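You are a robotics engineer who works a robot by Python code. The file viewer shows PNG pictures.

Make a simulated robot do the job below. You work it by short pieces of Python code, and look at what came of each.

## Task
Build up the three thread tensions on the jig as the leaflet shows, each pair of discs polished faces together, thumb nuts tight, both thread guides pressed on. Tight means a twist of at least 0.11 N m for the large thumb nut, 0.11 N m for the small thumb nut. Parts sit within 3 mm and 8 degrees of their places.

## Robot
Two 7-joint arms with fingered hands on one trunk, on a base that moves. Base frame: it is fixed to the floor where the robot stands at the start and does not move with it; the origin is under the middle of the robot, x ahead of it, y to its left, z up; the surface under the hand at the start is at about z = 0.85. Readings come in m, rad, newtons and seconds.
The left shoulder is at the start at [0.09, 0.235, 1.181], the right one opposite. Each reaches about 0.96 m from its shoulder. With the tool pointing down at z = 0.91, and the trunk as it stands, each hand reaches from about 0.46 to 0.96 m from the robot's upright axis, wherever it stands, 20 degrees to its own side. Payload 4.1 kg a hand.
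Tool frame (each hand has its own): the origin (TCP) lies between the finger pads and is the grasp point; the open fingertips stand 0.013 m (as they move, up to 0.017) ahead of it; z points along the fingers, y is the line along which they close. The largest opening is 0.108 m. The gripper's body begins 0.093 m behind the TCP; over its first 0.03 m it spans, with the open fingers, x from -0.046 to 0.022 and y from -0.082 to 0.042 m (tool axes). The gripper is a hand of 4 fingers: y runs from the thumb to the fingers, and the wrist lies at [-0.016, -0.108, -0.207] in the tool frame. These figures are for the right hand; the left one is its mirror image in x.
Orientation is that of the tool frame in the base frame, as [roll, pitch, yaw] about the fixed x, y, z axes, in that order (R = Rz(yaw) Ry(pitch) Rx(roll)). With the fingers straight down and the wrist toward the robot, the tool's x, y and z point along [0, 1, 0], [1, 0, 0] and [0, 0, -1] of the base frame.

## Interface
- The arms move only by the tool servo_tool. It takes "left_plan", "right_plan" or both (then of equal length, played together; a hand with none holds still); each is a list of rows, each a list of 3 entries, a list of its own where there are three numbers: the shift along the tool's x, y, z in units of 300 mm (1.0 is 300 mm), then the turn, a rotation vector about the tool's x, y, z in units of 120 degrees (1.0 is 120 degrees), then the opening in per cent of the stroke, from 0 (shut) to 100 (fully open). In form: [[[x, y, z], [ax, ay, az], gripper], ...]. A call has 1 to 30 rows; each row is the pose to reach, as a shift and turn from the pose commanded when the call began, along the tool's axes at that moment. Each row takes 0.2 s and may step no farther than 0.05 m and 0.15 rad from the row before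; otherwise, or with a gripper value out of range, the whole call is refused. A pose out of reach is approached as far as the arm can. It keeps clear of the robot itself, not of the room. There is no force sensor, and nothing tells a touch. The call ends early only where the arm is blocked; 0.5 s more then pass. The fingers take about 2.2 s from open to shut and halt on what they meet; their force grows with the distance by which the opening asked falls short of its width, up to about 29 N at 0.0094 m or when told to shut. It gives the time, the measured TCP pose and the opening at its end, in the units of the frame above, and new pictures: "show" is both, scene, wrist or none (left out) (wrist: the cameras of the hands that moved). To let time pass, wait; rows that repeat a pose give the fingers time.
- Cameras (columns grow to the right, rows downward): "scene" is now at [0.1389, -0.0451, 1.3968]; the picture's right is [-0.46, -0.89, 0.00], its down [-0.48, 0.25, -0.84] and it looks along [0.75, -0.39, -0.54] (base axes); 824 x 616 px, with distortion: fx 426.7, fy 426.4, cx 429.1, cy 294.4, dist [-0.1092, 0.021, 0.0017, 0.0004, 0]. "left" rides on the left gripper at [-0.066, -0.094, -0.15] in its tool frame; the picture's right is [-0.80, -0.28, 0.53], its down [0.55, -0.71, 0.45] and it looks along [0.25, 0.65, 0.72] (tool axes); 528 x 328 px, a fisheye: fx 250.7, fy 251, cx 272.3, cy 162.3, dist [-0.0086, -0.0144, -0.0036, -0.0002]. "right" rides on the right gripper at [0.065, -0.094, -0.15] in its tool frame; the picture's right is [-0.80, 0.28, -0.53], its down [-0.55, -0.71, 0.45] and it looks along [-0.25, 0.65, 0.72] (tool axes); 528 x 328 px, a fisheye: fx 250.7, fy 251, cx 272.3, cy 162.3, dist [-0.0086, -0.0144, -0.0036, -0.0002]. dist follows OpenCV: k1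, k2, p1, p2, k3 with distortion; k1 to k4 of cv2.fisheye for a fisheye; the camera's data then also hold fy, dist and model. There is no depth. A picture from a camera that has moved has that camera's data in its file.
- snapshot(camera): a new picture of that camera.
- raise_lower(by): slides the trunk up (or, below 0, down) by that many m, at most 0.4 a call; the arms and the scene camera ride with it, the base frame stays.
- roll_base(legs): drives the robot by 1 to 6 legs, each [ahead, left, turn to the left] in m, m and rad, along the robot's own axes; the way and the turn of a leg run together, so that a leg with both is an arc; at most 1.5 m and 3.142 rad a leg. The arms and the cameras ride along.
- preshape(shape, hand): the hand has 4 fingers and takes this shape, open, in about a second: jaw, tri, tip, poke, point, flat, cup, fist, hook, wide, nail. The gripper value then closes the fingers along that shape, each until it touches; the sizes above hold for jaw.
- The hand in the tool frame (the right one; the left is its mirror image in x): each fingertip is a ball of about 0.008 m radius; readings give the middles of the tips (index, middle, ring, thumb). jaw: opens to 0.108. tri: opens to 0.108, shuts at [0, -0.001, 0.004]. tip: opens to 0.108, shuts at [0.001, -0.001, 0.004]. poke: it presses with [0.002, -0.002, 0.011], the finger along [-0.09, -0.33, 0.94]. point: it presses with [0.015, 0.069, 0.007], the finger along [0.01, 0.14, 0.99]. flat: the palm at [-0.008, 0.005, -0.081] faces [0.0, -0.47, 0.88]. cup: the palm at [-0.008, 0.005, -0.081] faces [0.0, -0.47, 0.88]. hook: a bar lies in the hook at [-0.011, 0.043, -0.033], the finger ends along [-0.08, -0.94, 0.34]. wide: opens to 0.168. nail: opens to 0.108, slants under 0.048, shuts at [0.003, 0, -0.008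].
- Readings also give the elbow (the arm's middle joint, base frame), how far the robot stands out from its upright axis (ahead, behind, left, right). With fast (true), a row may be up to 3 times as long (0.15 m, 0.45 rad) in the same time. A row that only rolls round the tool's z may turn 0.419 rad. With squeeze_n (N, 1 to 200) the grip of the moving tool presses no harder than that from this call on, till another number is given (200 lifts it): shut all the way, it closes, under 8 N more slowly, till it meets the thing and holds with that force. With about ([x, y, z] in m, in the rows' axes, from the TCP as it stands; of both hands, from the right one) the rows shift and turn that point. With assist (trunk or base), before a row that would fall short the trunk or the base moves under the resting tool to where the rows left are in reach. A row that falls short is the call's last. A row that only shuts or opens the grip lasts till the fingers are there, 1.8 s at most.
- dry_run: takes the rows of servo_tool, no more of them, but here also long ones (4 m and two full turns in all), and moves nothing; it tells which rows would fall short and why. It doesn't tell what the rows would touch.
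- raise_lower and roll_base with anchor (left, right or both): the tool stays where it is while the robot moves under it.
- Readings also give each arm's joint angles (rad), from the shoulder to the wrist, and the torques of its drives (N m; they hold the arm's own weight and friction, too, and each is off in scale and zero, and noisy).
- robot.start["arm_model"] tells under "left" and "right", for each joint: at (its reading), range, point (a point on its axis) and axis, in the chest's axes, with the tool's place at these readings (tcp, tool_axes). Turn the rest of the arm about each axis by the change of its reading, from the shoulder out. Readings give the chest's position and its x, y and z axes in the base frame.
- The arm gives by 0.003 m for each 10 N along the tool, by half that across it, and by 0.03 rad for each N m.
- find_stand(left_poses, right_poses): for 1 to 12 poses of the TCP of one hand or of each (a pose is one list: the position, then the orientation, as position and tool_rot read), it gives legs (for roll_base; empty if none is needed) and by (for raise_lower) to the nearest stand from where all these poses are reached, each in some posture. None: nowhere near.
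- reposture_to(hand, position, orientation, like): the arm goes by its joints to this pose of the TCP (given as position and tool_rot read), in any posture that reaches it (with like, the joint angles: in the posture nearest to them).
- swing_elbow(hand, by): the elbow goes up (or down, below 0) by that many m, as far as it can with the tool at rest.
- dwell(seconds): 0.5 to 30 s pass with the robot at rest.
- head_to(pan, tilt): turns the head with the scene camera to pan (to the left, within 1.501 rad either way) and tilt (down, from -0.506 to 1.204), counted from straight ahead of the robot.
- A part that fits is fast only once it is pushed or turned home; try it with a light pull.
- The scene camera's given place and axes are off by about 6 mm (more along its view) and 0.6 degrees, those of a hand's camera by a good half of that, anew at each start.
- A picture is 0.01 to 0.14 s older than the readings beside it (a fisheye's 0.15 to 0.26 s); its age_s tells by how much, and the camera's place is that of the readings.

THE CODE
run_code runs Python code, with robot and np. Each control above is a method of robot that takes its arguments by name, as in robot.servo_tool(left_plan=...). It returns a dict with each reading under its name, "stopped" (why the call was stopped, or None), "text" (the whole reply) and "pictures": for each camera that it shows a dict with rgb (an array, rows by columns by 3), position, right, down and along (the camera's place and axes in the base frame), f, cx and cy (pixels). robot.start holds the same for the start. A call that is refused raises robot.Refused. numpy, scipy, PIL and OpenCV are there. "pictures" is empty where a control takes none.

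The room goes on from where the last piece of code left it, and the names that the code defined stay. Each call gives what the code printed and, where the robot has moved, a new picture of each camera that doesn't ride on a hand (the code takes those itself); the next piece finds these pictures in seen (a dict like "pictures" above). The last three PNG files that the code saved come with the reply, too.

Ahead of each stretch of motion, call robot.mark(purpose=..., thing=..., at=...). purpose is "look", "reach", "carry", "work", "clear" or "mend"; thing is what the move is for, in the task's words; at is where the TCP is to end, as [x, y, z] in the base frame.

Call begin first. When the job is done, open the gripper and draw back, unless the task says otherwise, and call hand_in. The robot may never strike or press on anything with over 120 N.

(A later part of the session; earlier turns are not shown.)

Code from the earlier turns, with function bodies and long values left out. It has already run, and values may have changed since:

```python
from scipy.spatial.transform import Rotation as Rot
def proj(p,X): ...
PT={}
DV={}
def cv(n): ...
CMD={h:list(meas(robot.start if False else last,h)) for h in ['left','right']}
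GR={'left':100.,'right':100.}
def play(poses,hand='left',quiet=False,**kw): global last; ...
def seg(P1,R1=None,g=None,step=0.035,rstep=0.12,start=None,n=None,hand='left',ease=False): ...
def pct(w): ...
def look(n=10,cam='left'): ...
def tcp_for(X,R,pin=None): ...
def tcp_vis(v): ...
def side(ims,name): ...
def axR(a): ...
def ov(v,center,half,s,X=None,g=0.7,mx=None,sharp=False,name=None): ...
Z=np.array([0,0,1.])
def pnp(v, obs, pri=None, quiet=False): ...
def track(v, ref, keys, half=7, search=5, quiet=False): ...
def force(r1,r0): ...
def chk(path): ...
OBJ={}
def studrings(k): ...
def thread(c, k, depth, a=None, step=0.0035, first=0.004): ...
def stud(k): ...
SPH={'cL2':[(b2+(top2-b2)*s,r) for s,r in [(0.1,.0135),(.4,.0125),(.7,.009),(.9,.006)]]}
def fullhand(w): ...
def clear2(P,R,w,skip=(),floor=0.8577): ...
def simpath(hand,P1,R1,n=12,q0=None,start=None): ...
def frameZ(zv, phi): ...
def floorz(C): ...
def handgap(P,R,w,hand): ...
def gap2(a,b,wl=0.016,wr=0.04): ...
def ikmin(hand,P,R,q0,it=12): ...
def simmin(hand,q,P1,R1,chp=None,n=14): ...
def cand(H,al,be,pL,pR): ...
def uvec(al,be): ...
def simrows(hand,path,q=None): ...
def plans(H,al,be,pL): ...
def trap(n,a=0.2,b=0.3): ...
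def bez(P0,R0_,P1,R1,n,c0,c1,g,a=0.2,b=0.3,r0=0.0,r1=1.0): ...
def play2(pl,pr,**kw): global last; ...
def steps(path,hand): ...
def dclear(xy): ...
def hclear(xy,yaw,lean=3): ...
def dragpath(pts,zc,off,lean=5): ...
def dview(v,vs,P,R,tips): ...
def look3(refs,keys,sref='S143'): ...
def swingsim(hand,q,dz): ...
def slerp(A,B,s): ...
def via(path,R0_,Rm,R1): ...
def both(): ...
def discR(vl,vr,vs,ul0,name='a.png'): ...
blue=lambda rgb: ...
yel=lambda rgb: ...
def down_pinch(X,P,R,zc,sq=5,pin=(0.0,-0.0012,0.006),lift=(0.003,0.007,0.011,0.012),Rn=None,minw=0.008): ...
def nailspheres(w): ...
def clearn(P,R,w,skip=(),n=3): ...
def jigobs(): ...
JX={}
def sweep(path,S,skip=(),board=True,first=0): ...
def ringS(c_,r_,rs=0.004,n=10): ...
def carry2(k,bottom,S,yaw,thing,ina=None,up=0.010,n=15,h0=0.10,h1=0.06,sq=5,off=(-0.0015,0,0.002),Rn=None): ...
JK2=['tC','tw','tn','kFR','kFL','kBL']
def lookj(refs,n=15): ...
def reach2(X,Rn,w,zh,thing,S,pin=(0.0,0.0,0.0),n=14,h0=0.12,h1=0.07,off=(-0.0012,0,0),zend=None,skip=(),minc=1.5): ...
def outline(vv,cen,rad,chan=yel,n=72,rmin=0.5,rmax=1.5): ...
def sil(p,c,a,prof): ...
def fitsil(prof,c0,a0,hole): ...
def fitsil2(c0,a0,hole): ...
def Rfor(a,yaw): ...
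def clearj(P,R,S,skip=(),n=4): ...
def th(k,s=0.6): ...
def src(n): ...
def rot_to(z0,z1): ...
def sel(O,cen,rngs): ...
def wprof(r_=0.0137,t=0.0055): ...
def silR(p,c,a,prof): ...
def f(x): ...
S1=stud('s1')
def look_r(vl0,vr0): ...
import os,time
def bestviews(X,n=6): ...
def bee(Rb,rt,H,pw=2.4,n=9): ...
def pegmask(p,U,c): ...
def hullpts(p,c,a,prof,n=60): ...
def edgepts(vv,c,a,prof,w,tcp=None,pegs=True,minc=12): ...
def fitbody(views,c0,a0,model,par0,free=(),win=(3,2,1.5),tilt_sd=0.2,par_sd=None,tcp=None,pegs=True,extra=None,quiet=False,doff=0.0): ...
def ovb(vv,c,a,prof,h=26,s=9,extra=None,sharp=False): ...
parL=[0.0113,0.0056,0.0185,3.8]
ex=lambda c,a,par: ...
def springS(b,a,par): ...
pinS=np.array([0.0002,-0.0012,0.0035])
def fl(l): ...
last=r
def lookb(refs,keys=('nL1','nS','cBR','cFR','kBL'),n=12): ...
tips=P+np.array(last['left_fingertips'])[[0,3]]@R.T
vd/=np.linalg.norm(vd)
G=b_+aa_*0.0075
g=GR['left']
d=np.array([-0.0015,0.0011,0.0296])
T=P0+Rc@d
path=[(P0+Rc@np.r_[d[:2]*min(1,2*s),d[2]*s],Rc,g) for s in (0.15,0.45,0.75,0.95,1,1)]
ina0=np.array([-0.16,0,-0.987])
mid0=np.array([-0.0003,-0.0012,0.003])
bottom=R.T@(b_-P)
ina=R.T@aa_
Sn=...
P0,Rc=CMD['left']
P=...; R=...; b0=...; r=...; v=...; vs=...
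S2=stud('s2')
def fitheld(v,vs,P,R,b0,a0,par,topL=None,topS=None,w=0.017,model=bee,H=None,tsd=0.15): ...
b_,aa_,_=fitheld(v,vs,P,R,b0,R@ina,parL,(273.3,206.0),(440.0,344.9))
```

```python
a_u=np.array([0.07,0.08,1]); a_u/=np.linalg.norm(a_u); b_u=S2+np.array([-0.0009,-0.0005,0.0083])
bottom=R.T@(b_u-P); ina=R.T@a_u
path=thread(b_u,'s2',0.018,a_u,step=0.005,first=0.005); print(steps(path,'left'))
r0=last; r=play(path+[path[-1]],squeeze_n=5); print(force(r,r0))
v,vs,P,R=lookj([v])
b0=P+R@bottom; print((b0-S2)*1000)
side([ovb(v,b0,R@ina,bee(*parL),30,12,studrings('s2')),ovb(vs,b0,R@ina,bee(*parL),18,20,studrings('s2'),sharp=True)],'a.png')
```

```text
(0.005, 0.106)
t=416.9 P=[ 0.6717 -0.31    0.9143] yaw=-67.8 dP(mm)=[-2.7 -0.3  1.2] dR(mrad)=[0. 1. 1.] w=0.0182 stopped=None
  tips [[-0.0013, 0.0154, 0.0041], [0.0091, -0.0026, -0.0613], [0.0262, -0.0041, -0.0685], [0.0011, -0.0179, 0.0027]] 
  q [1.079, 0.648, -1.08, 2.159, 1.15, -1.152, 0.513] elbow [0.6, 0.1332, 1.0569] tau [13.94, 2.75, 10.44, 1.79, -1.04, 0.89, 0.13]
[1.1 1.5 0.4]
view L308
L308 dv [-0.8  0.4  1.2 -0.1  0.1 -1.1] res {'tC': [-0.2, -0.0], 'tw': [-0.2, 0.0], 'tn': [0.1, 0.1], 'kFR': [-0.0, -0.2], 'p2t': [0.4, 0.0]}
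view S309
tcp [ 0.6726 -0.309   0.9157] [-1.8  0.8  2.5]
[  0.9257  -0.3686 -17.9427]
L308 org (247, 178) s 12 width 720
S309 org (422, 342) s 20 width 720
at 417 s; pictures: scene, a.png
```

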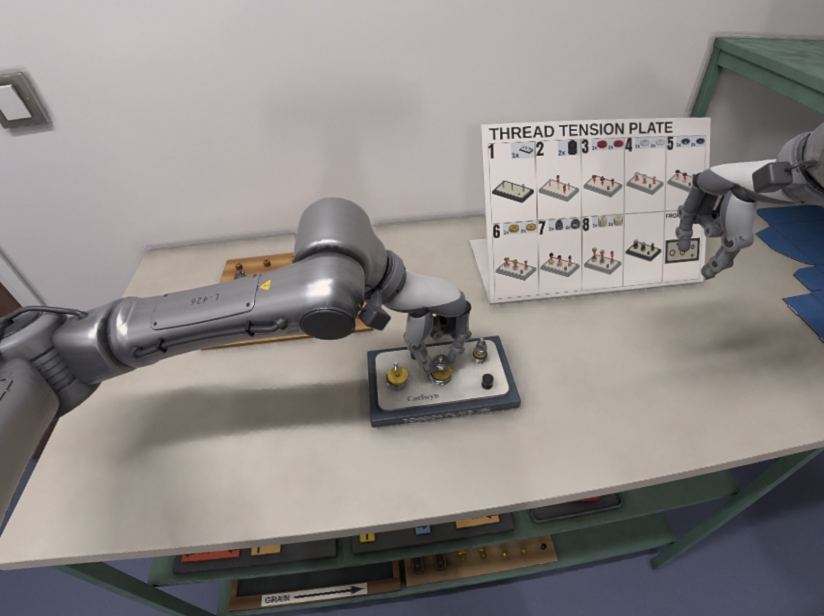

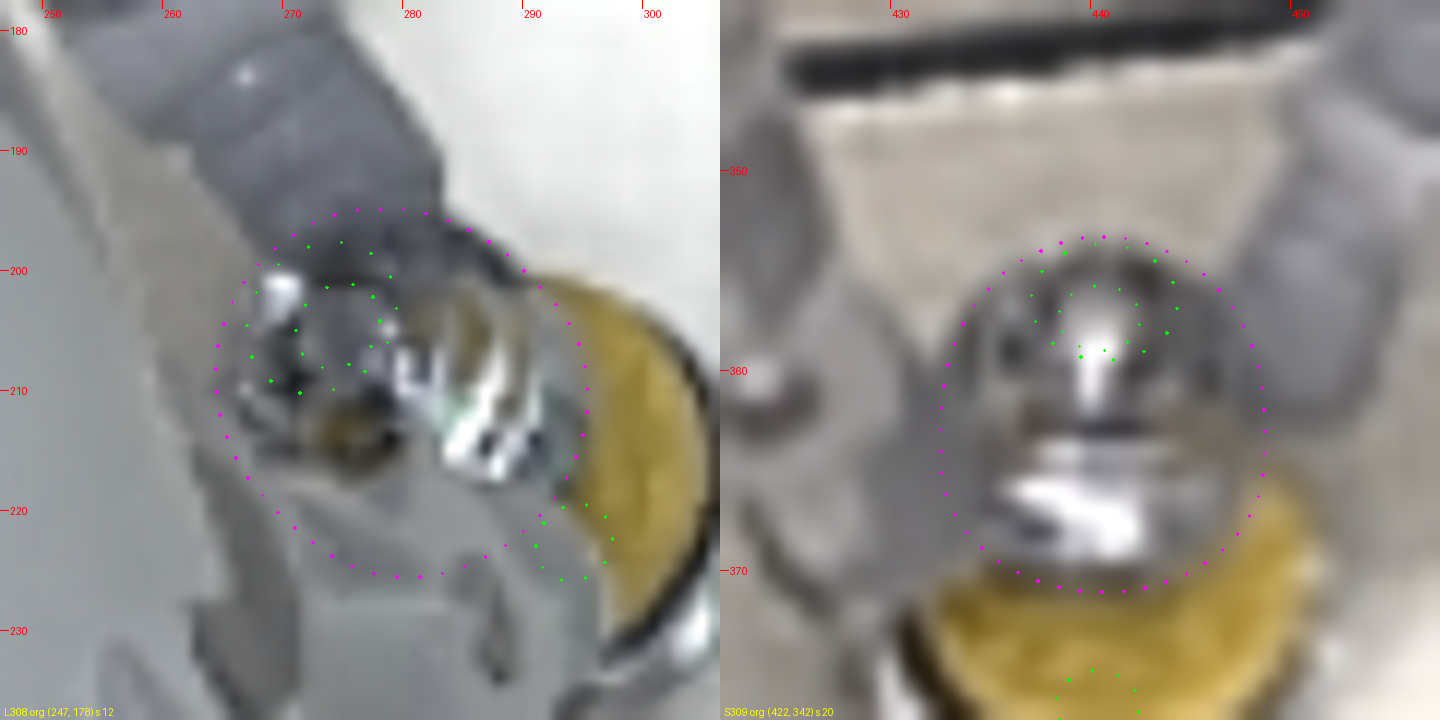

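```python
P0,Rc=CMD['left']; T=P0+np.array([-0.0006,0.0002,-0.0088]); g=pct(0.030); r0=last
print(clearj(P+[0,0,-0.0088],R,fullhand(0.030),skip=('s2',)))
r=play(seg(T,n=3,ease=True)+[(T,Rc,g),(T,Rc,g)],squeeze_n=5); print(force(r,r0))
v,vs,P,R=lookj([v])
seat=np.r_[S2[:2],0.8945]
side([ovb(v,seat,Z,bee(*parL),30,12,studrings('s2')),ovb(vs,seat,Z,bee(*parL),18,20,studrings('s2'),sharp=True)],'a.png')
best=[]
pg=OBJ['peg20'][0]; ims=[]
for az in (-25,-40,-55):
    dd=np.array([np.cos(np.radians(az)),np.sin(np.radians(az)),0]); aa=dd*np.sin(np.radians(37))+Z*np.cos(np.radians(37)); bb=np.r_[pg,0.8656]+dd*0.0113
    ims+=[ovb('L118',bb,aa,bee(*parL),24,7),ovb('S302',bb,aa,bee(*parL),12,14,sharp=True)]
side(ims,'b.png')
```

```text
[('d2', 3.3), ('w2', 4.3), ('plate', 16.7), ('s1', 17.1)]
t=419.2 P=[ 0.6723 -0.3101  0.9056] yaw=-67.8 dP(mm)=[-1.5 -0.6  1.3] dR(mrad)=[ 1. -1.  1.] w=0.0284 stopped=None
  tips [[0.0009, 0.023, 0.0059], [0.0088, -0.0061, -0.054], [0.027, -0.0087, -0.0601], [0.0022, -0.0239, 0.0031]] 
  q [1.065, 0.642, -1.091, 2.155, 1.131, -1.145, 0.508] elbow [0.5955, 0.1333, 1.0504] tau [13.85, 1.86, 10.16, 2.33, -0.83, 0.88, 0.14]
[-1.1 -0.1 -0.1]
view L310
L310 dv [-1.1 -0.2  1.1 -0.2  0.1 -0.2] res {'tC': [-0.0, 0.0], 'tw': [0.0, -0.0], 'tn': [-0.0, 0.1], 'kFR': [-0.1, -0.0], 'p2t': [0.1, -0.0]}
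view S311
tcp [ 0.6718 -0.3089  0.9059] [-2.   0.6  1.5]
L310 org (248, 178) s 12 width 720
S311 org (422, 347) s 20 width 720
L118 org (302, 197) s 7 width 336
S302 org (226, 264) s 14 width 336
L118 org (308, 193) s 7 width 336
S302 org (227, 265) s 14 width 336
L118 org (314, 191) s 7 width 336
S302 org (229, 266) s 14 width 336
at 419 s; pictures: scene, a.png
```

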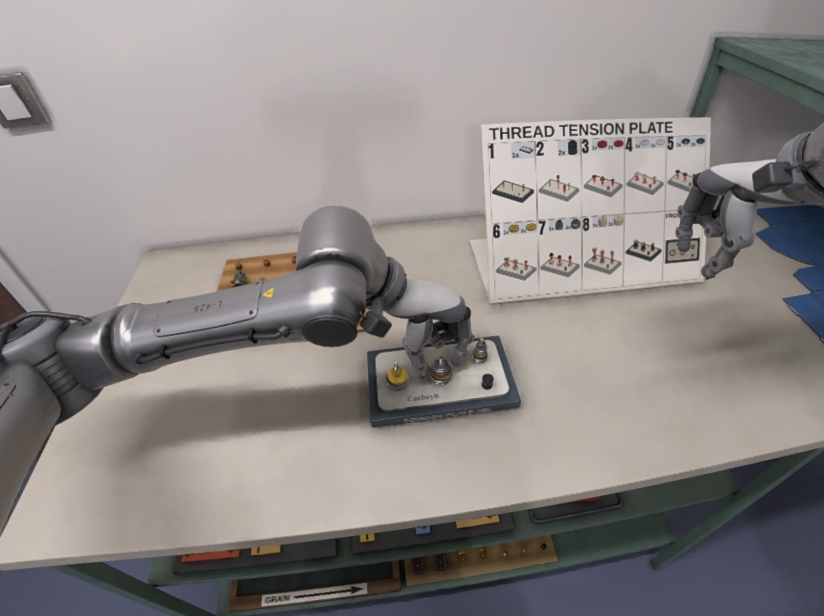

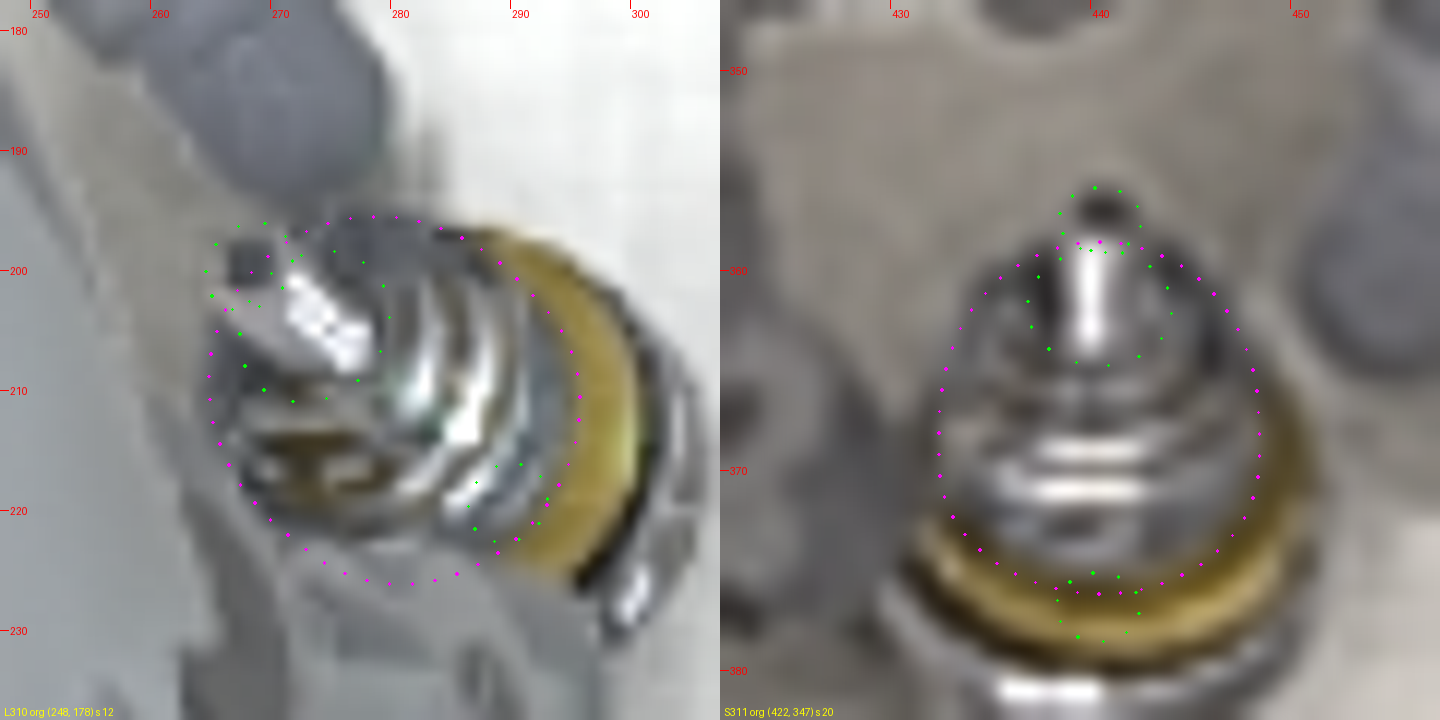

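View /workdir/runs/start0/b.png

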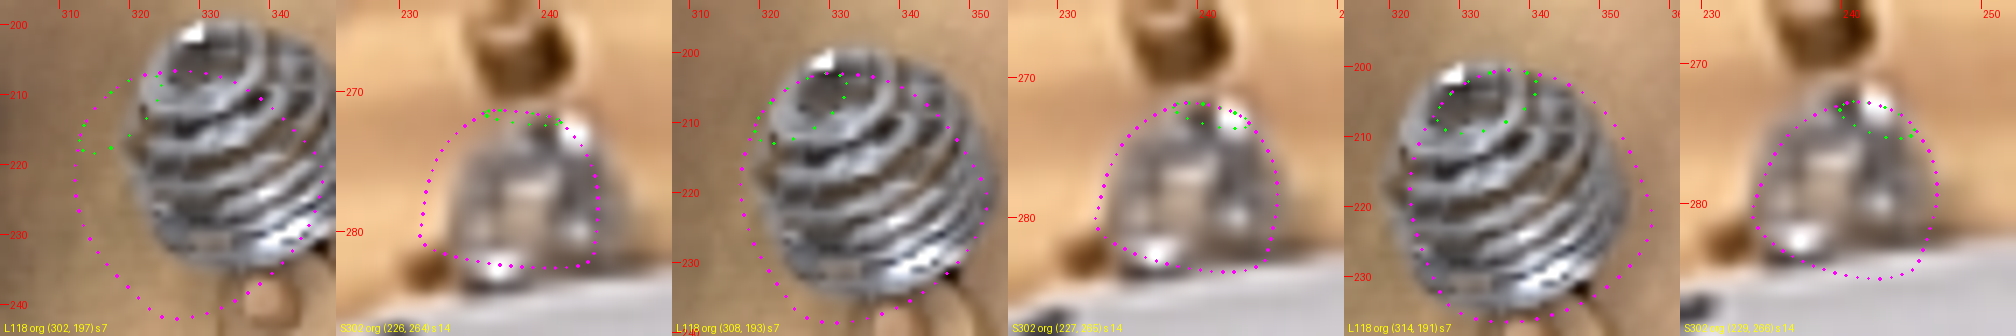

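```python
JX['c2']=(S2[:2],0.0115,0.914)
az=np.radians(-46); dd=np.array([np.cos(az),np.sin(az),0]); a1=dd*np.sin(np.radians(31))+Z*np.cos(np.radians(31)); b1=np.r_[pg,0.8652]+dd*0.0133
G1=b1+a1*0.0075; OBJ.pop('cL1',None); SPH['cL1']=springS(b1,a1,parL); print(G1)
P0,Rc=CMD['left']
for yw in (-100,-120,-136,10,20,30,44):
    for f_ in (0.8,0.4):
        a_=a1*f_+Z*(1-f_); a_/=np.linalg.norm(a_); Rn=Rfor(a_,yw); T=tcp_for(G1,Rn,pinS)
        path=bez(P0,Rc,T,Rn,24,np.array([0,0,0.09]),-Rn[:,2]*0.06,0); res=simrows('left',path)
        print(yw,f_,fl(clear2(T,Rn,0.030,skip=('cL1',))),np.round(res[1:5],3),res[0].round(2),round(Rot.from_matrix(Rc.T@Rn).magnitude(),2))
side([ovb('L118',b1,a1,bee(*parL),24,9),ovb('S302',b1,a1,bee(*parL),12,18,sharp=True),ovb('L76',b1,a1,bee(*parL),24,9)],'a.png'); time.sleep(0.3)
```

```text
[0.9414 0.0385 0.8716]
-100 0.8 [('pin21', 1.0), ('peg21', 1.2), ('peg20', 7.3)] [0.055 0.144 0.144 1.052] [ 1.34  0.5  -0.89  0.53  1.6  -1.86 -1.32] 0.65
-100 0.4 [('pin21', 3.5), ('peg21', 3.9), ('peg20', 5.5)] [0.031 0.236 0.239 1.052] [ 1.33  0.5  -0.77  0.41  1.58 -1.77 -1.52] 0.58
-120 0.8 [('pin21', 3.7), ('peg21', 5.4), ('peg20', 10.7)] [0.084 0.02  0.02  1.052] [ 1.4   0.44 -0.91  0.39  1.58 -1.99 -1.64] 0.95
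-120 0.4 [('pin21', 7.2), ('peg21', 7.2), ('peg20', 10.1)] [0.061 0.061 0.061 1.052] [ 1.38  0.45 -0.82  0.34  1.57 -1.95 -1.81] 0.92
-136 0.8 [('pin30', 8.6), ('peg30', 10.3), ('peg21', 12.2)] [0.103 0.02  0.02  1.052] [ 1.41  0.41 -0.96  0.37  1.58 -1.99 -1.88] 1.21
-136 0.4 [('pin30', 11.4), ('peg30', 11.7), ('peg21', 13.3)] [0.072 0.02  0.028 1.052] [ 1.44  0.38 -0.89  0.2   1.55 -1.98 -2.09] 1.19
10 0.8 [('peg30', 3.2), ('pin30', 4.2), ('peg20', 7.7)] [0.    0.361 0.52  1.052] [ 1.21  0.73 -1.24  1.31  0.89 -1.49  0.92] 1.43
10 0.4 [('peg30', 5.3), ('pin30', 5.7), ('peg20', 6.2)] [0.    0.351 0.641 1.052] [ 1.09  0.83 -1.11  1.48  0.8  -1.37  1.02] 1.38
20 0.8 [('pin30', 1.8), ('peg30', 3.0), ('peg20', 9.5)] [0.    0.356 0.438 1.052] [ 1.22  0.69 -1.26  1.29  0.83 -1.57  1.09] 1.59
20 0.4 [('pin30', 4.5), ('peg30', 5.0), ('peg20', 8.5)] [0.    0.347 0.544 1.052] [ 1.1   0.79 -1.12  1.46  0.74 -1.46  1.19] 1.55
30 0.8 [('pin30', 3.2), ('peg30', 4.9), ('peg20', 11.3)] [0.    0.351 0.355 1.052] [ 1.23  0.65 -1.27  1.24  0.79 -1.65  1.23] 1.76
30 0.4 [('pin30', 6.2), ('peg30', 6.5), ('peg20', 10.7)] [0.    0.341 0.446 1.051] [ 1.12  0.75 -1.14  1.42  0.71 -1.56  1.34] 1.73
44 0.8 [('pin30', 9.3), ('peg30', 9.9), ('pin21', 10.8)] [0.    0.245 0.245 1.052] [ 1.24  0.58 -1.3   1.14  0.76 -1.76  1.42] 2.0
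44 0.4 [('peg30', 11.0), ('pin30', 11.7), ('peg21', 13.3)] [0.    0.313 0.313 1.051] [ 1.14  0.68 -1.16  1.35  0.68 -1.69  1.54] 1.97
L118 org (310, 191) s 9 width 432
S302 org (228, 265) s 18 width 432
L76 org (181, 226) s 9 width 432
at 419 s; pictures: a.png
```

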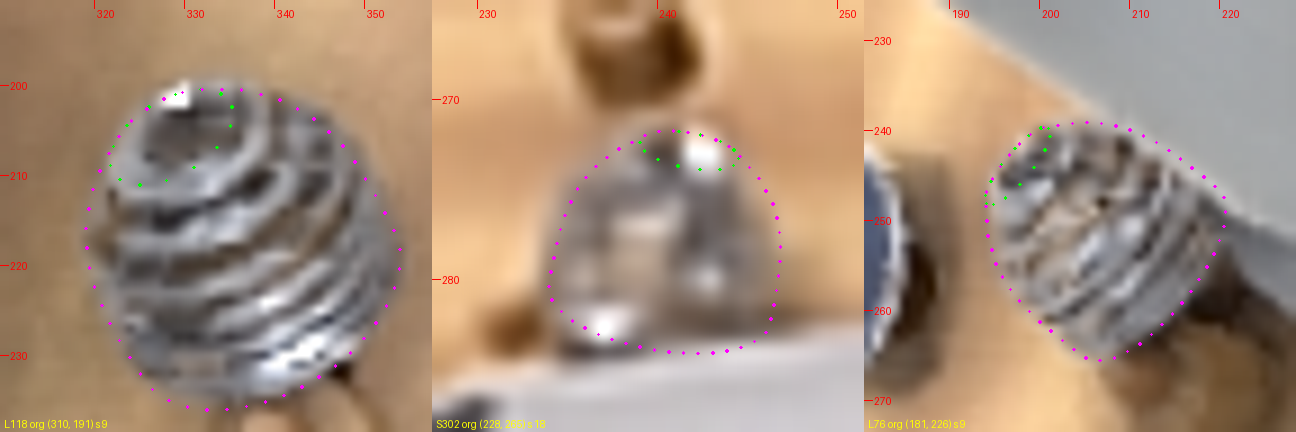

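```python
a1=dd*np.sin(np.radians(28))+Z*np.cos(np.radians(28)); b1=np.r_[pg,0.8652]+dd*0.0138; G1=b1+a1*0.0075
a_=a1*0.8+Z*0.2; a_/=np.linalg.norm(a_); Rn=Rfor(a_,40); T1=tcp_for(G1,Rn,pinS)
H=T1+np.array([0.0015,-0.0005,-0.001])-Rn[:,2]*0.028
P0,Rc=CMD['left']; g=pct(0.031)
path=[(P0+[0,0,dz],Rc,GR['left']) for dz in (0.005,0.016)]
path+=bez(path[-1][0],Rc,H,Rn,21,np.array([0,0,0.09]),-Rn[:,2]*0.05,g,a=0.1,b=0.25,r0=0.05,r1=0.96); path+=[path[-1]]
res=simrows('left',path); sw=sweep(path,fullhand(0.030),first=1); print(np.round(res[1:5],2),res[0].round(2),sw,steps(path,'left'))
assert chk(path) and steps(path,'left')[1]<0.15 and res[4]>0.98 and sw[0][1]>2
robot.mark(purpose='reach',thing='large spring',at=T1.tolist())
r=play(path)
v=look(15); vs=look(6,'scene'); pnp(vs,track(vs,'S143',JK2+['nS','nL1'],5,3),quiet=True)
DV[v]=np.zeros(6); P,R=tcp_vis(v); print((P-CMD['left'][0])*1000); tips=P+np.array(last['left_fingertips'])[[0,3]]@R.T
vd=b1-cv(v)['position']; vd/=np.linalg.norm(vd)
b_,aa_,_=fitbody([v],b1,a1,bee,parL,tilt_sd=0.04,win=(3,2,1.5),tcp=(P,R,fullhand(0.031)),pegs=False,extra=lambda c,a,par:[(c-b1)@vd/0.0002])
G=b_+aa_*0.0075; print('in hand',(R.T@(G-P)*1000).round(1),R.T@aa_)
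PG=np.array([np.r_[OBJ[k][0],0.875] for k in OBJ if k[:3]=='pin'])
side([ovb(v,b_,aa_,bee(*parL),34,12,tips),ov(v,b_,(100,100),4,PG)],'a.png'); time.sleep(0.3)
```

```text
[0.   0.24 0.28 1.05] [ 1.28  0.61 -1.29  1.19  0.8  -1.73  1.38] [('c2', 1.7), ('d2', 8.8), ('w2', 9.2), ('s2', 9.9)] (0.027, 0.122)
24 every row is in reach
Traceback (most recent call last):
  File "code255", line 8, in <module>
    assert chk(path) and steps(path,'left')[1]<0.15 and res[4]>0.98 and sw[0][1]>2
           ^^^^^^^^^^^^^^^^^^^^^^^^^^^^^^^^^^^^^^^^^^^^^^^^^^^^^^^^^^^^^^^^^^^^^^^
AssertionError
at 419 s; pictures: scene
```

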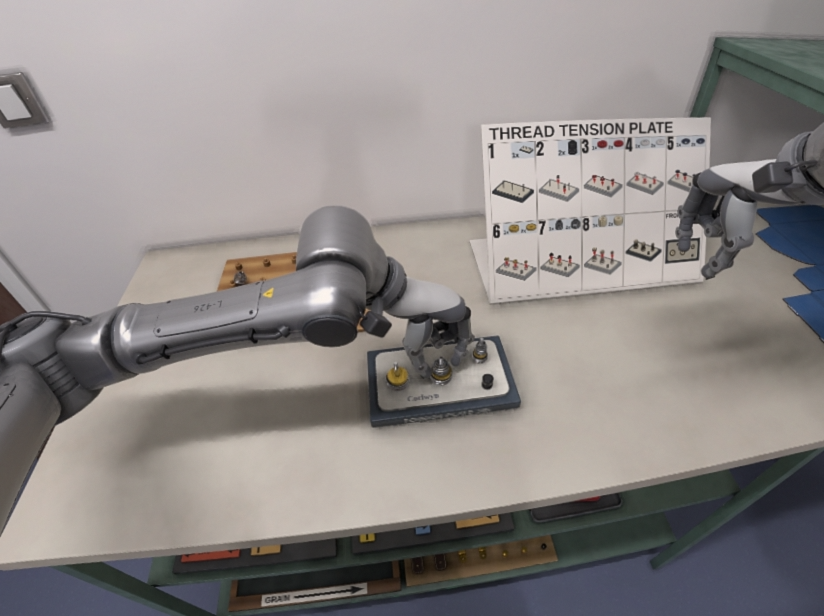

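```python
robot.mark(purpose='reach',thing='large spring',at=T1.tolist())
r=play(path)
v=look(15); vs=look(6,'scene'); pnp(vs,track(vs,'S143',JK2+['nS','nL1'],5,3),quiet=True)
DV[v]=np.zeros(6); P,R=tcp_vis(v); print((P-CMD['left'][0])*1000); tips=P+np.array(last['left_fingertips'])[[0,3]]@R.T
vd=b1-cv(v)['position']; vd/=np.linalg.norm(vd)
b_,aa_,_=fitbody([v],b1,a1,bee,parL,tilt_sd=0.04,win=(3,2,1.5),tcp=(P,R,fullhand(0.031)),pegs=False,extra=lambda c,a,par:[(c-b1)@vd/0.0002])
G=b_+aa_*0.0075; print('in hand',(R.T@(G-P)*1000).round(1),R.T@aa_)
PG=np.array([np.r_[OBJ[k][0],0.875] for k in OBJ if k[:3]=='pin'])
side([ovb(v,b_,aa_,bee(*parL),34,12,tips),ov(v,b_,(100,100),4,PG)],'a.png'); time.sleep(0.3)
```

```text
t=424.2 P=[0.9505 0.0307 0.8999] yaw=40.3 dP(mm)=[-2.   0.9  0.1] dR(mrad)=[ 2.  1. -0.] w=0.0298 stopped=None
  tips [[-0.0005, 0.0235, 0.0051], [0.0085, -0.005, -0.0507], [0.027, -0.0087, -0.0601], [0.0022, -0.0239, 0.0031]] 
  q [1.262, 0.625, -1.267, 1.223, 0.78, -1.747, 1.389] elbow [0.6258, 0.0997, 1.1136] tau [18.62, 5.49, 7.98, -0.63, -1.29, -0.5, 0.29]
view L312
view S313
[-1.2795  0.337   1.2537]
base [0.9405 0.0404 0.8646] axis [ 0.377 -0.311  0.872] tilt 29.3 par [0.0113 0.0056 0.0185 3.8   ] rms 0.45 n [46] off 
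in hand [-1.3 -0.2 31.9] [-0.1082  0.0652 -0.992 ]
L312 org (262, 183) s 12 width 816
L312 org (200, 121) s 4 width 800
at 424 s; pictures: scene, a.png
```

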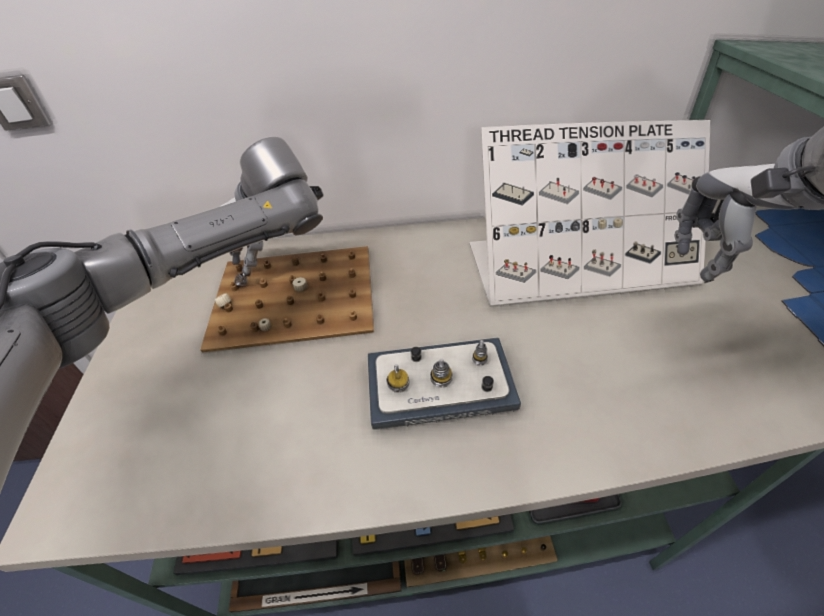

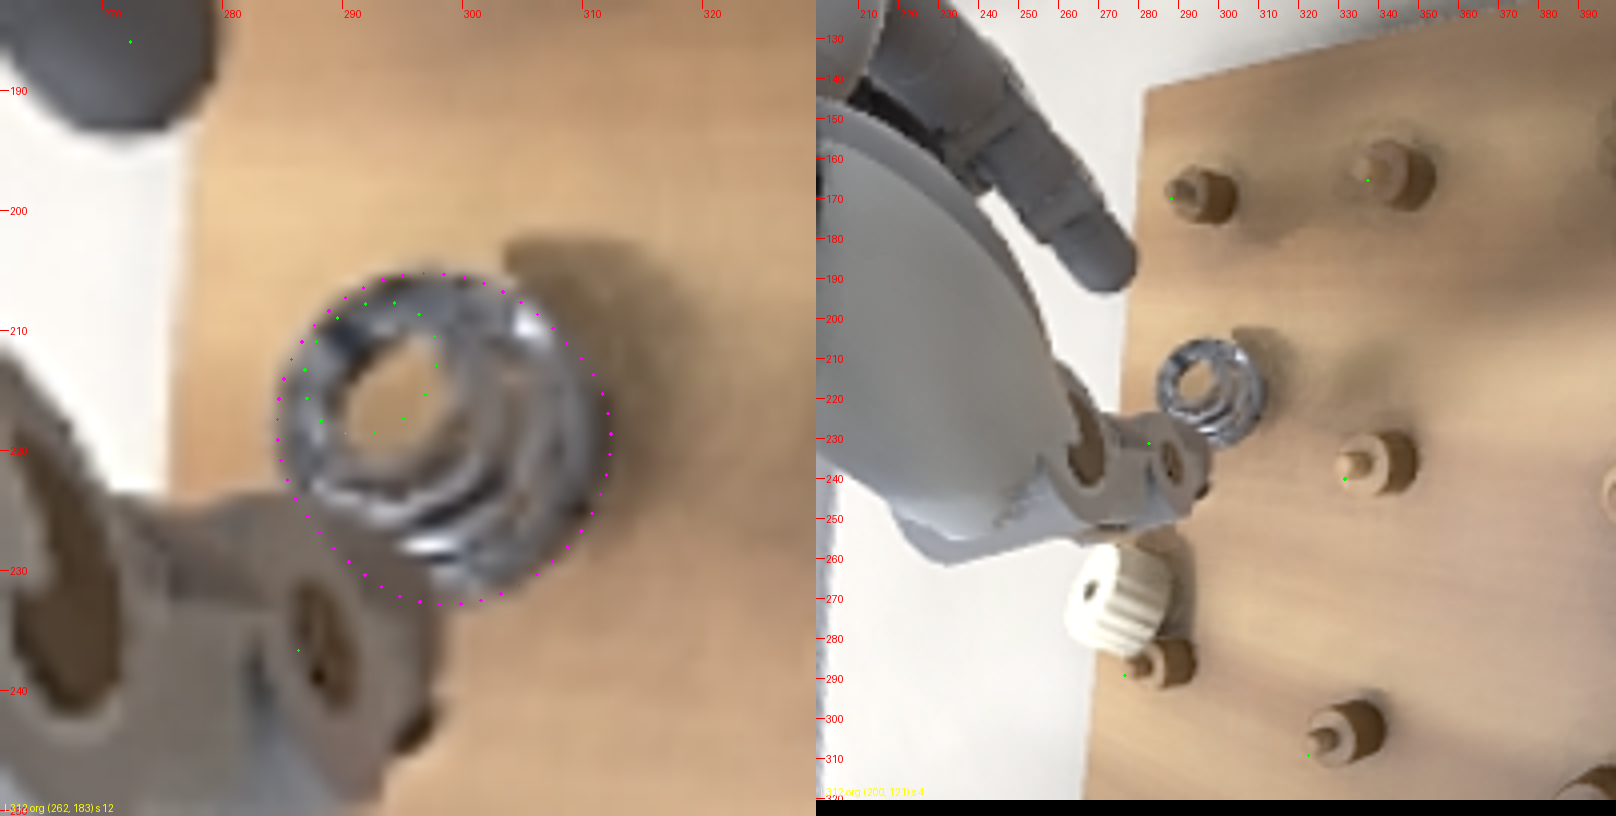

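```python
P0,Rc=CMD['left']; g=GR['left']; d=np.array([-0.0014,0.0005,0.0286]); T=P0+Rc@d
print(fl(clear2(P+R@d,R,0.031,skip=('cL1',))),(P+R@d)[2])
path=[(P0+Rc@np.r_[d[:2]*min(1,2*s),d[2]*s],Rc,g) for s in (0.15,0.45,0.75,0.95,1,1)]
r=play(path+[(T,Rc,0),(T,Rc,0)],squeeze_n=5)
if r['left_grip_width']>0.013: r=play([(T+aa_*d_,Rc,0) for d_ in (0.003,0.009,0.016)],squeeze_n=5)
v=look(15); vs=look(6,'scene'); pnp(vs,track(vs,'S143',JK2+['nS','nL1'],5,3),quiet=True); DV[v]=np.zeros(6); P,R=tcp_vis(v)
ina0=np.array([-0.1,-0.03,-0.995]); 
side([ovb(v,P+R@(mid0-ina0*0.0075),R@ina0,bee(*parL),30,12),ovb(vs,P+R@(mid0-ina0*0.0075),R@ina0,bee(*parL),18,20,sharp=True)],'a.png'); time.sleep(0.3)
```

```text
[('pin30', 6.1), ('peg30', 6.7), ('pin21', 12.2)] 0.8741213915151728
t=426.9 P=[0.9438 0.0373 0.8735] yaw=40.2 dP(mm)=[-2.3  0.3  0.7] dR(mrad)=[-0. -1. -2.] w=0.0191 stopped=None
  tips [[-0.0002, 0.0158, 0.0042], [0.0095, -0.0039, -0.0586], [0.0266, -0.0071, -0.067], [-0.0004, -0.0177, 0.0025]] 
  q [1.216, 0.632, -1.272, 1.237, 0.752, -1.721, 1.408] elbow [0.6203, 0.1125, 1.0994] tau [18.12, 5.63, 8.47, -0.06, -1.2, -0.59, 0.14]
t=428.0 P=[0.9502 0.0323 0.8864] yaw=40.4 dP(mm)=[-1.9  0.3 -0.4] dR(mrad)=[ 0. -1.  1.] w=0.0191 stopped=None
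  tips [[-0.0002, 0.0158, 0.0042], [0.0092, -0.0025, -0.0618], [0.0272, -0.005, -0.0695], [-0.0004, -0.0177, 0.0025]] 
  q [1.241, 0.618, -1.265, 1.213, 0.761, -1.731, 1.389] elbow [0.6245, 0.1057, 1.104] tau [19.17, 5.27, 8.36, -0.69, -1.14, -0.43, 0.1]
view L314
view S315
L314 org (248, 179) s 12 width 720
S315 org (224, 251) s 20 width 720
at 428 s; pictures: scene, a.png
```

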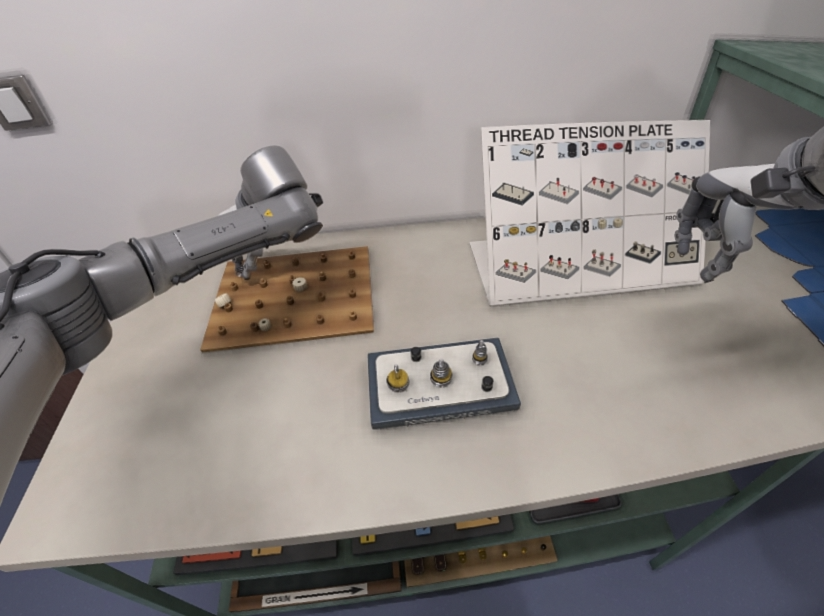

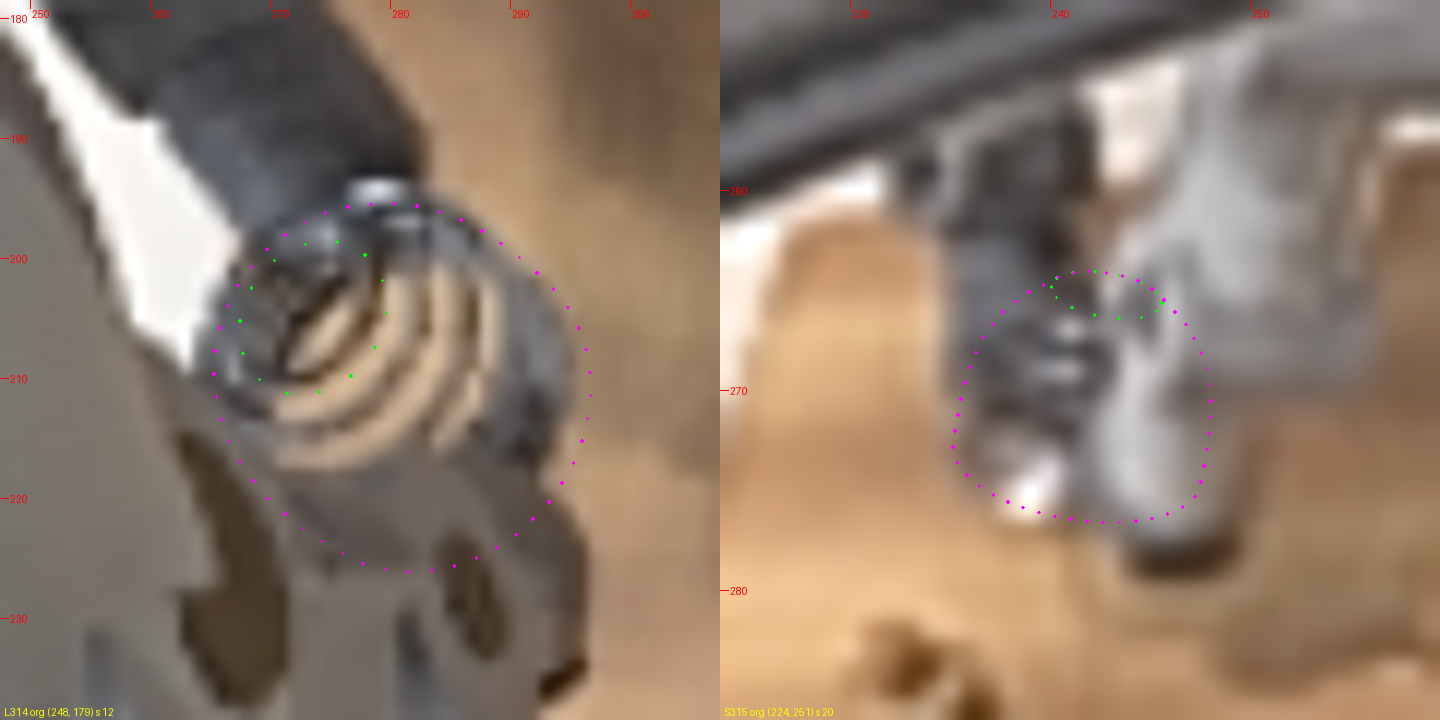

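```python
ina=np.array([-0.1,-0.03,-0.995]); ina/=np.linalg.norm(ina); bottom=np.array([0.0006,-0.0008,0.0028])-ina*0.0075
SPH.pop('cL1',None)
Sn=np.r_[fullhand(0.017),[[*(bottom+ina*z),r_] for r_,z in ((0.0095,0.0095),(0.006,0.013))],[[*(bottom+ina*0.003+axR(-ina)@np.array([0.0083*np.cos(t),0.0083*np.sin(t),0])),0.003] for t in np.linspace(0,2*np.pi,12,endpoint=False)]]
r=carry2('s1',bottom,Sn,-62,'large spring onto left stud',ina=ina,up=0.008,n=22,h0=0.08,h1=0.05,sq=5,off=(-0.0018,0.0006,0.0018))
v,vs,P,R=lookj(['L235','L225','L306','L310','L227'])
b0=P+R@bottom; print((b0-S1)*1000)
side([ovb(v,b0,R@ina,bee(*parL),30,12,studrings('s1')),ovb(vs,b0,R@ina,bee(*parL),18,20,studrings('s1'),sharp=True)],'a.png'); time.sleep(0.3)
```

```text
[('s1', 6.0), ('pin30', 15.8), ('peg30', 17.4), ('pin20', 17.9)] (0.029, 0.144) [0.   0.22 0.22 1.08]
23 every row is in reach
t=433.1 P=[ 0.6694 -0.2477  0.9389] yaw=-62.1 dP(mm)=[-2.   0.4 -0.4] dR(mrad)=[-0. -3. -0.] w=0.0194 stopped=None
  tips [[-0.0002, 0.0158, 0.0042], [0.0092, -0.0025, -0.0618], [0.0272, -0.005, -0.0695], [-0.0002, -0.0178, 0.003]] 
  q [1.063, 0.817, -1.051, 2.313, 1.11, -1.168, 0.611] elbow [0.5768, 0.1898, 1.0817] tau [13.07, 3.9, 9.78, 1.62, -0.81, 0.88, 0.14]
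view L316
L316 dv [-0.2  0.  -0.6  1.1 -0.5 -2.1] res {'tn': [0.5, -0.1], 'kFL': [0.2, -0.1], 'kBL': [-1.2, -0.6], 'tC': [-0.1, 0.1], 'tw': [-0.1, 0.2], 'kFR': [0.2, 0.3], 'p2t': [-0.1, -0.0]}
view S317
tcp [ 0.6696 -0.2477  0.94  ] [-1.8  0.4  0.7]
[ 0.0972 -0.1972  6.8801]
L316 org (247, 179) s 12 width 720
S317 org (376, 338) s 20 width 720
at 433 s; pictures: scene, a.png
```

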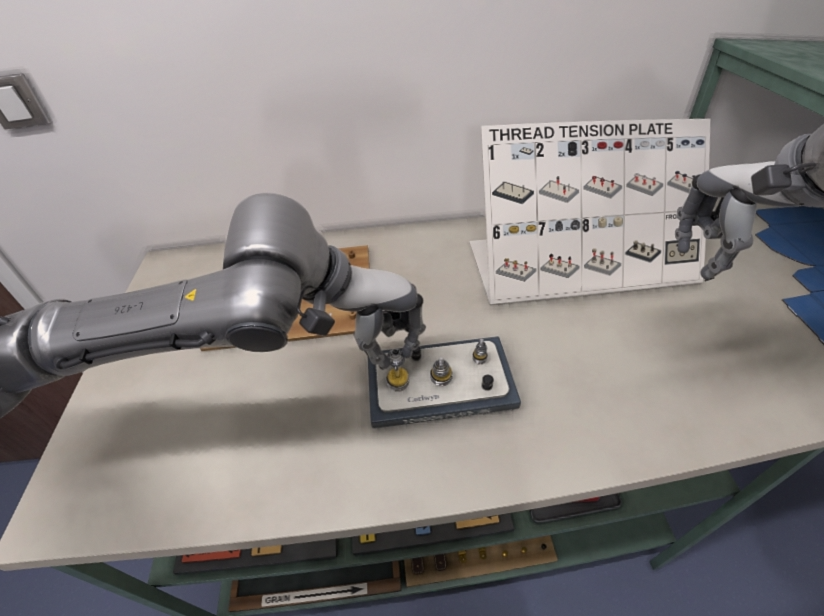

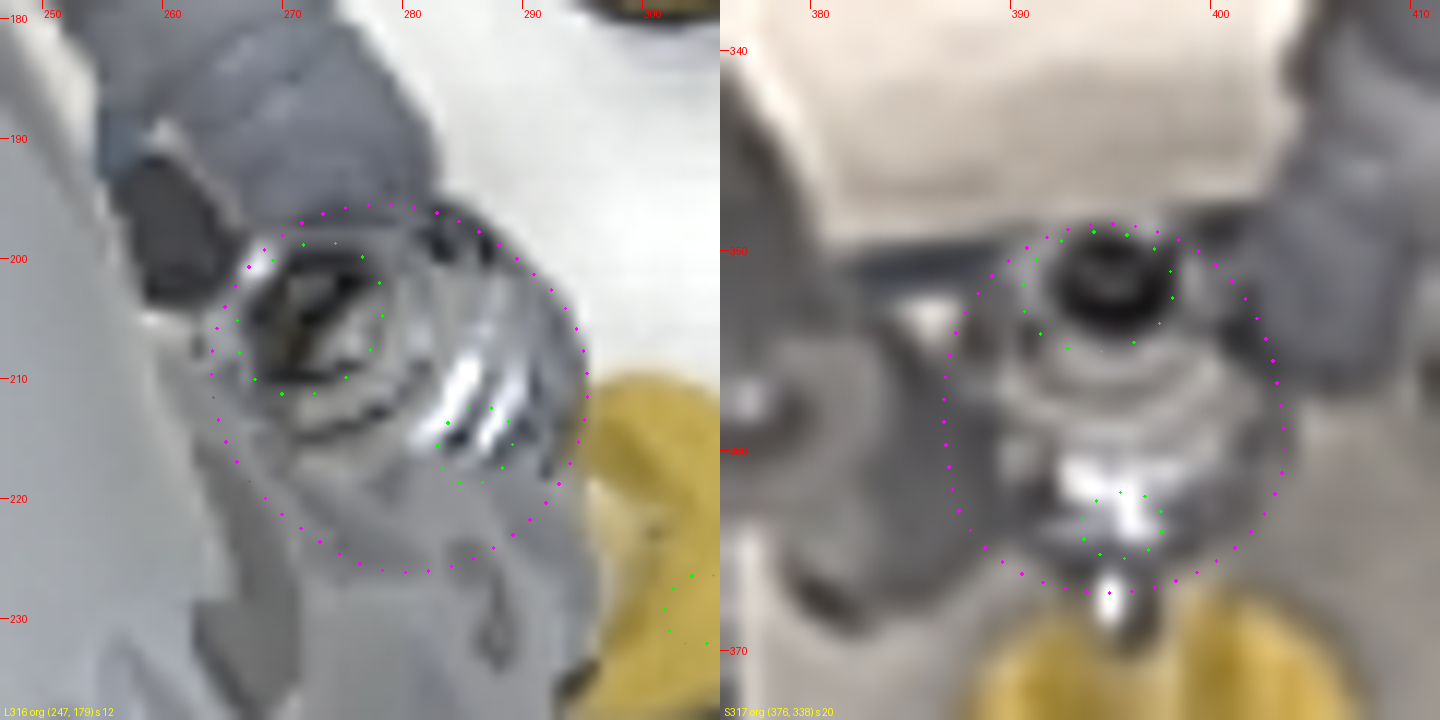

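```python
P0,Rc=CMD['left']; T=P0+np.array([-0.0004,0.0008,0]); r0=last
print(clearj(P+[0,0,-0.034],R,fullhand(0.030),skip=('s1',)))
r=play([(T-[0,0,dz],Rc,0) for dz in (0.002,0.006,0.011,0.016,0.021,0.026,0.030,0.0335,0.0335)],squeeze_n=5); print(force(r,r0))
v,vs,P,R=lookj([v])
b0=P+R@bottom; print((b0-S1)*1000)
side([ovb(v,b0,R@ina,bee(*parL),30,12,studrings('s1')),ovb(vs,b0,R@ina,bee(*parL),18,20,studrings('s1'),sharp=True)],'a.png'); time.sleep(0.3)
```

```text
[('d1', 2.9), ('w1', 3.9), ('plate', 15.9), ('c2', 16.9)]
t=435.2 P=[ 0.6683 -0.2469  0.905 ] yaw=-62.1 dP(mm)=[-2.7  0.4 -0.8] dR(mrad)=[-0. -3. -0.] w=0.0185 stopped=None
  tips [[-0.0002, 0.0158, 0.0042], [0.0092, -0.0025, -0.0618], [0.0272, -0.005, -0.0695], [-0.0002, -0.0178, 0.003]] 
  q [1.004, 0.801, -1.091, 2.292, 1.035, -1.14, 0.59] elbow [0.5673, 0.1896, 1.0574] tau [13.31, 3.95, 10.25, 2.85, -0.92, 0.99, 0.17]
[-1.1  0.9  2.7]
view L318
L318 dv [-0.8 -0.8  0.9 -0.2  0.1 -0.8] res {'tC': [-0.0, -0.0], 'tw': [0.2, -0.2], 'tn': [-0.4, 0.0], 'kFR': [-0.1, -0.4], 'kFL': [-0.0, 0.1], 'p2t': [0.6, 0.4]}
view S319
tcp [ 0.6694 -0.2469  0.9069] [-1.6  0.5  1.1]
[ -0.1539   0.6745 -26.1955]
L318 org (247, 179) s 12 width 720
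S319 org (377, 353) s 20 width 720
at 435 s; pictures: scene, a.png
```

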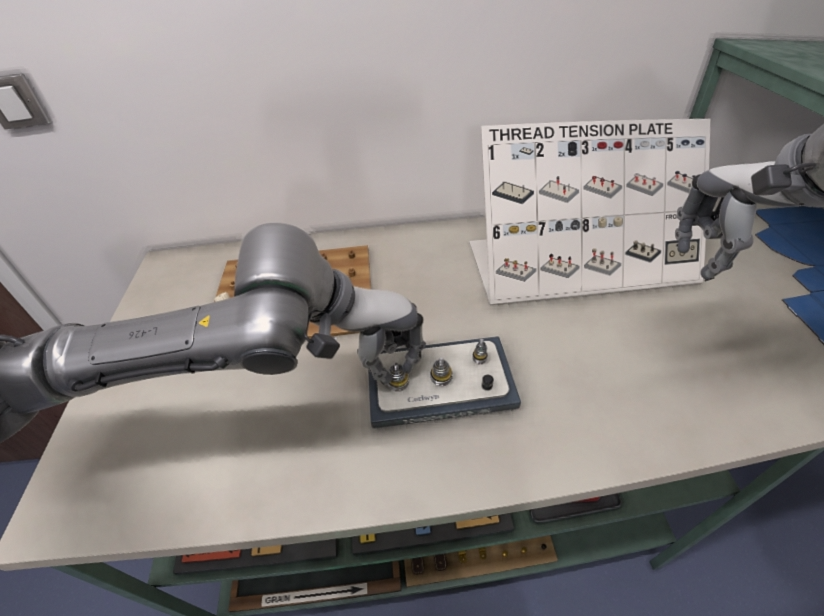

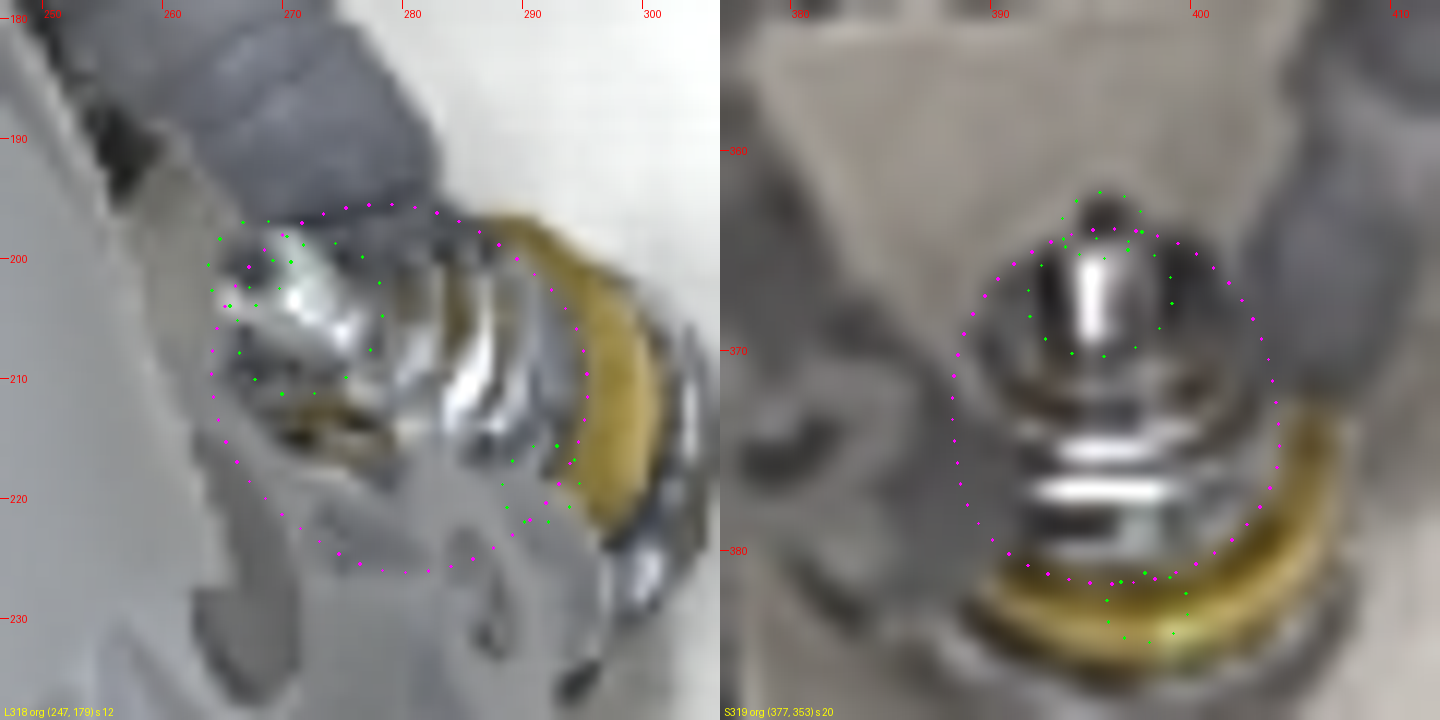

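```python
P0,Rc=CMD['left']; T=P0-[0,0,0.0012]; g=pct(0.031)
r=play([(T,Rc,0),(T,Rc,g),(T,Rc,g)],squeeze_n=5)
v,vs,P,R=lookj([v]); JX['c1']=(S1[:2],0.0115,0.914)
seat=np.r_[S1[:2],0.8945]
side([ovb(v,seat,Z,bee(*parL),30,12,studrings('s1')),ovb(vs,seat,Z,bee(*parL),18,20,studrings('s1'),sharp=True)],'a.png')
def nut(rb,rt,H): return [(rb,0),(rt,H)]
vw=['L140','L144','L155','L108','L54','L271']
bN1,aN1,pNL=fitbody(vw,np.r_[PT['nL1'][:2],0.859],Z,nut,[0.0128,0.0113,0.015],free=(0,1,2),tilt_sd=0.005,doff=0.7,win=(4,2.5,1.5))
ims=[ovb(k,bN1,aN1,nut(*pNL),h,s) for k,h,s in (('L140',46,4),('L155',31,6))]
vw=['L29','L43','L76','L155','L86','L201']
bNS,aNS,pNS=fitbody(vw,np.r_[PT['nS'][:2],0.8585],Z,nut,[0.0098,0.0083,0.015],free=(0,1,2),tilt_sd=0.005,doff=0.7,win=(4,2.5,1.5))
ims+=[ovb(k,bNS,aNS,nut(*pNS),23,8) for k in ('L76','L155','L86')]
side(ims,'b.png'); s_=robot.snapshot(camera='left'); print([k for k in s_]); time.sleep(0.3)
```

```text
t=437.1 P=[ 0.6693 -0.2463  0.9049] yaw=-62.1 dP(mm)=[-1.7  1.   0.3] dR(mrad)=[-0. -3. -0.] w=0.0305 stopped=None
  tips [[-0.0003, 0.0245, 0.0046], [0.0087, -0.0051, -0.0541], [0.0271, -0.0077, -0.0602], [0.0014, -0.0237, 0.0032]] 
  q [1.004, 0.801, -1.091, 2.292, 1.033, -1.138, 0.588] elbow [0.5669, 0.1897, 1.0566] tau [13.18, 2.76, 9.59, 2.54, -0.92, 0.91, 0.21]
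view L320
L320 dv [-0.  -0.1 -1.8  0.4 -0.7 -1.1] res {'tC': [0.0, 0.2], 'tw': [0.1, 0.2], 'tn': [0.1, 0.0], 'kFR': [-0.2, 0.1], 'kFL': [0.1, 0.2], 'kBL': [-0.1, -4.6], 'p1t': [-0.0, -2.4], 'p2t': [-0.1, 0.1]}
view S321
tcp [ 0.6696 -0.2468  0.9059] [-1.4  0.6  1.3]
L320 org (248, 178) s 12 width 720
S321 org (378, 353) s 20 width 720
base [ 0.9163 -0.0764  0.8606] axis [-0.012  0.01   1.   ] tilt 0.9 par [0.0124 0.0122 0.0132] rms 0.64 n [54, 57, 55, 59, 55, 57] off [ 0.3 -0.6  0.5 -0.1  0.2 -0.4  0.3  0.3  0.   0.4 -0.4  0.6]
L140 org (350, 227) s 4 width 368
L155 org (344, 215) s 6 width 372
base [ 0.8214 -0.0271  0.8518] axis [-0.051  0.003  0.999] tilt 3.0 par [0.008  0.0087 0.0216] rms 0.75 n [57, 51, 46, 55, 33, 55] off [-0.  -0.2  0.2  0.3 -0.1  0.4  0.4  0.   0.4 -0.2  0.1  0.4]
L76 org (330, 167) s 8 width 368
L155 org (469, 106) s 8 width 368
L86 org (240, 231) s 8 width 368
['stopped', 'text', 'taken', 'pictures']
at 437 s; pictures: scene, a.png, b.png
```

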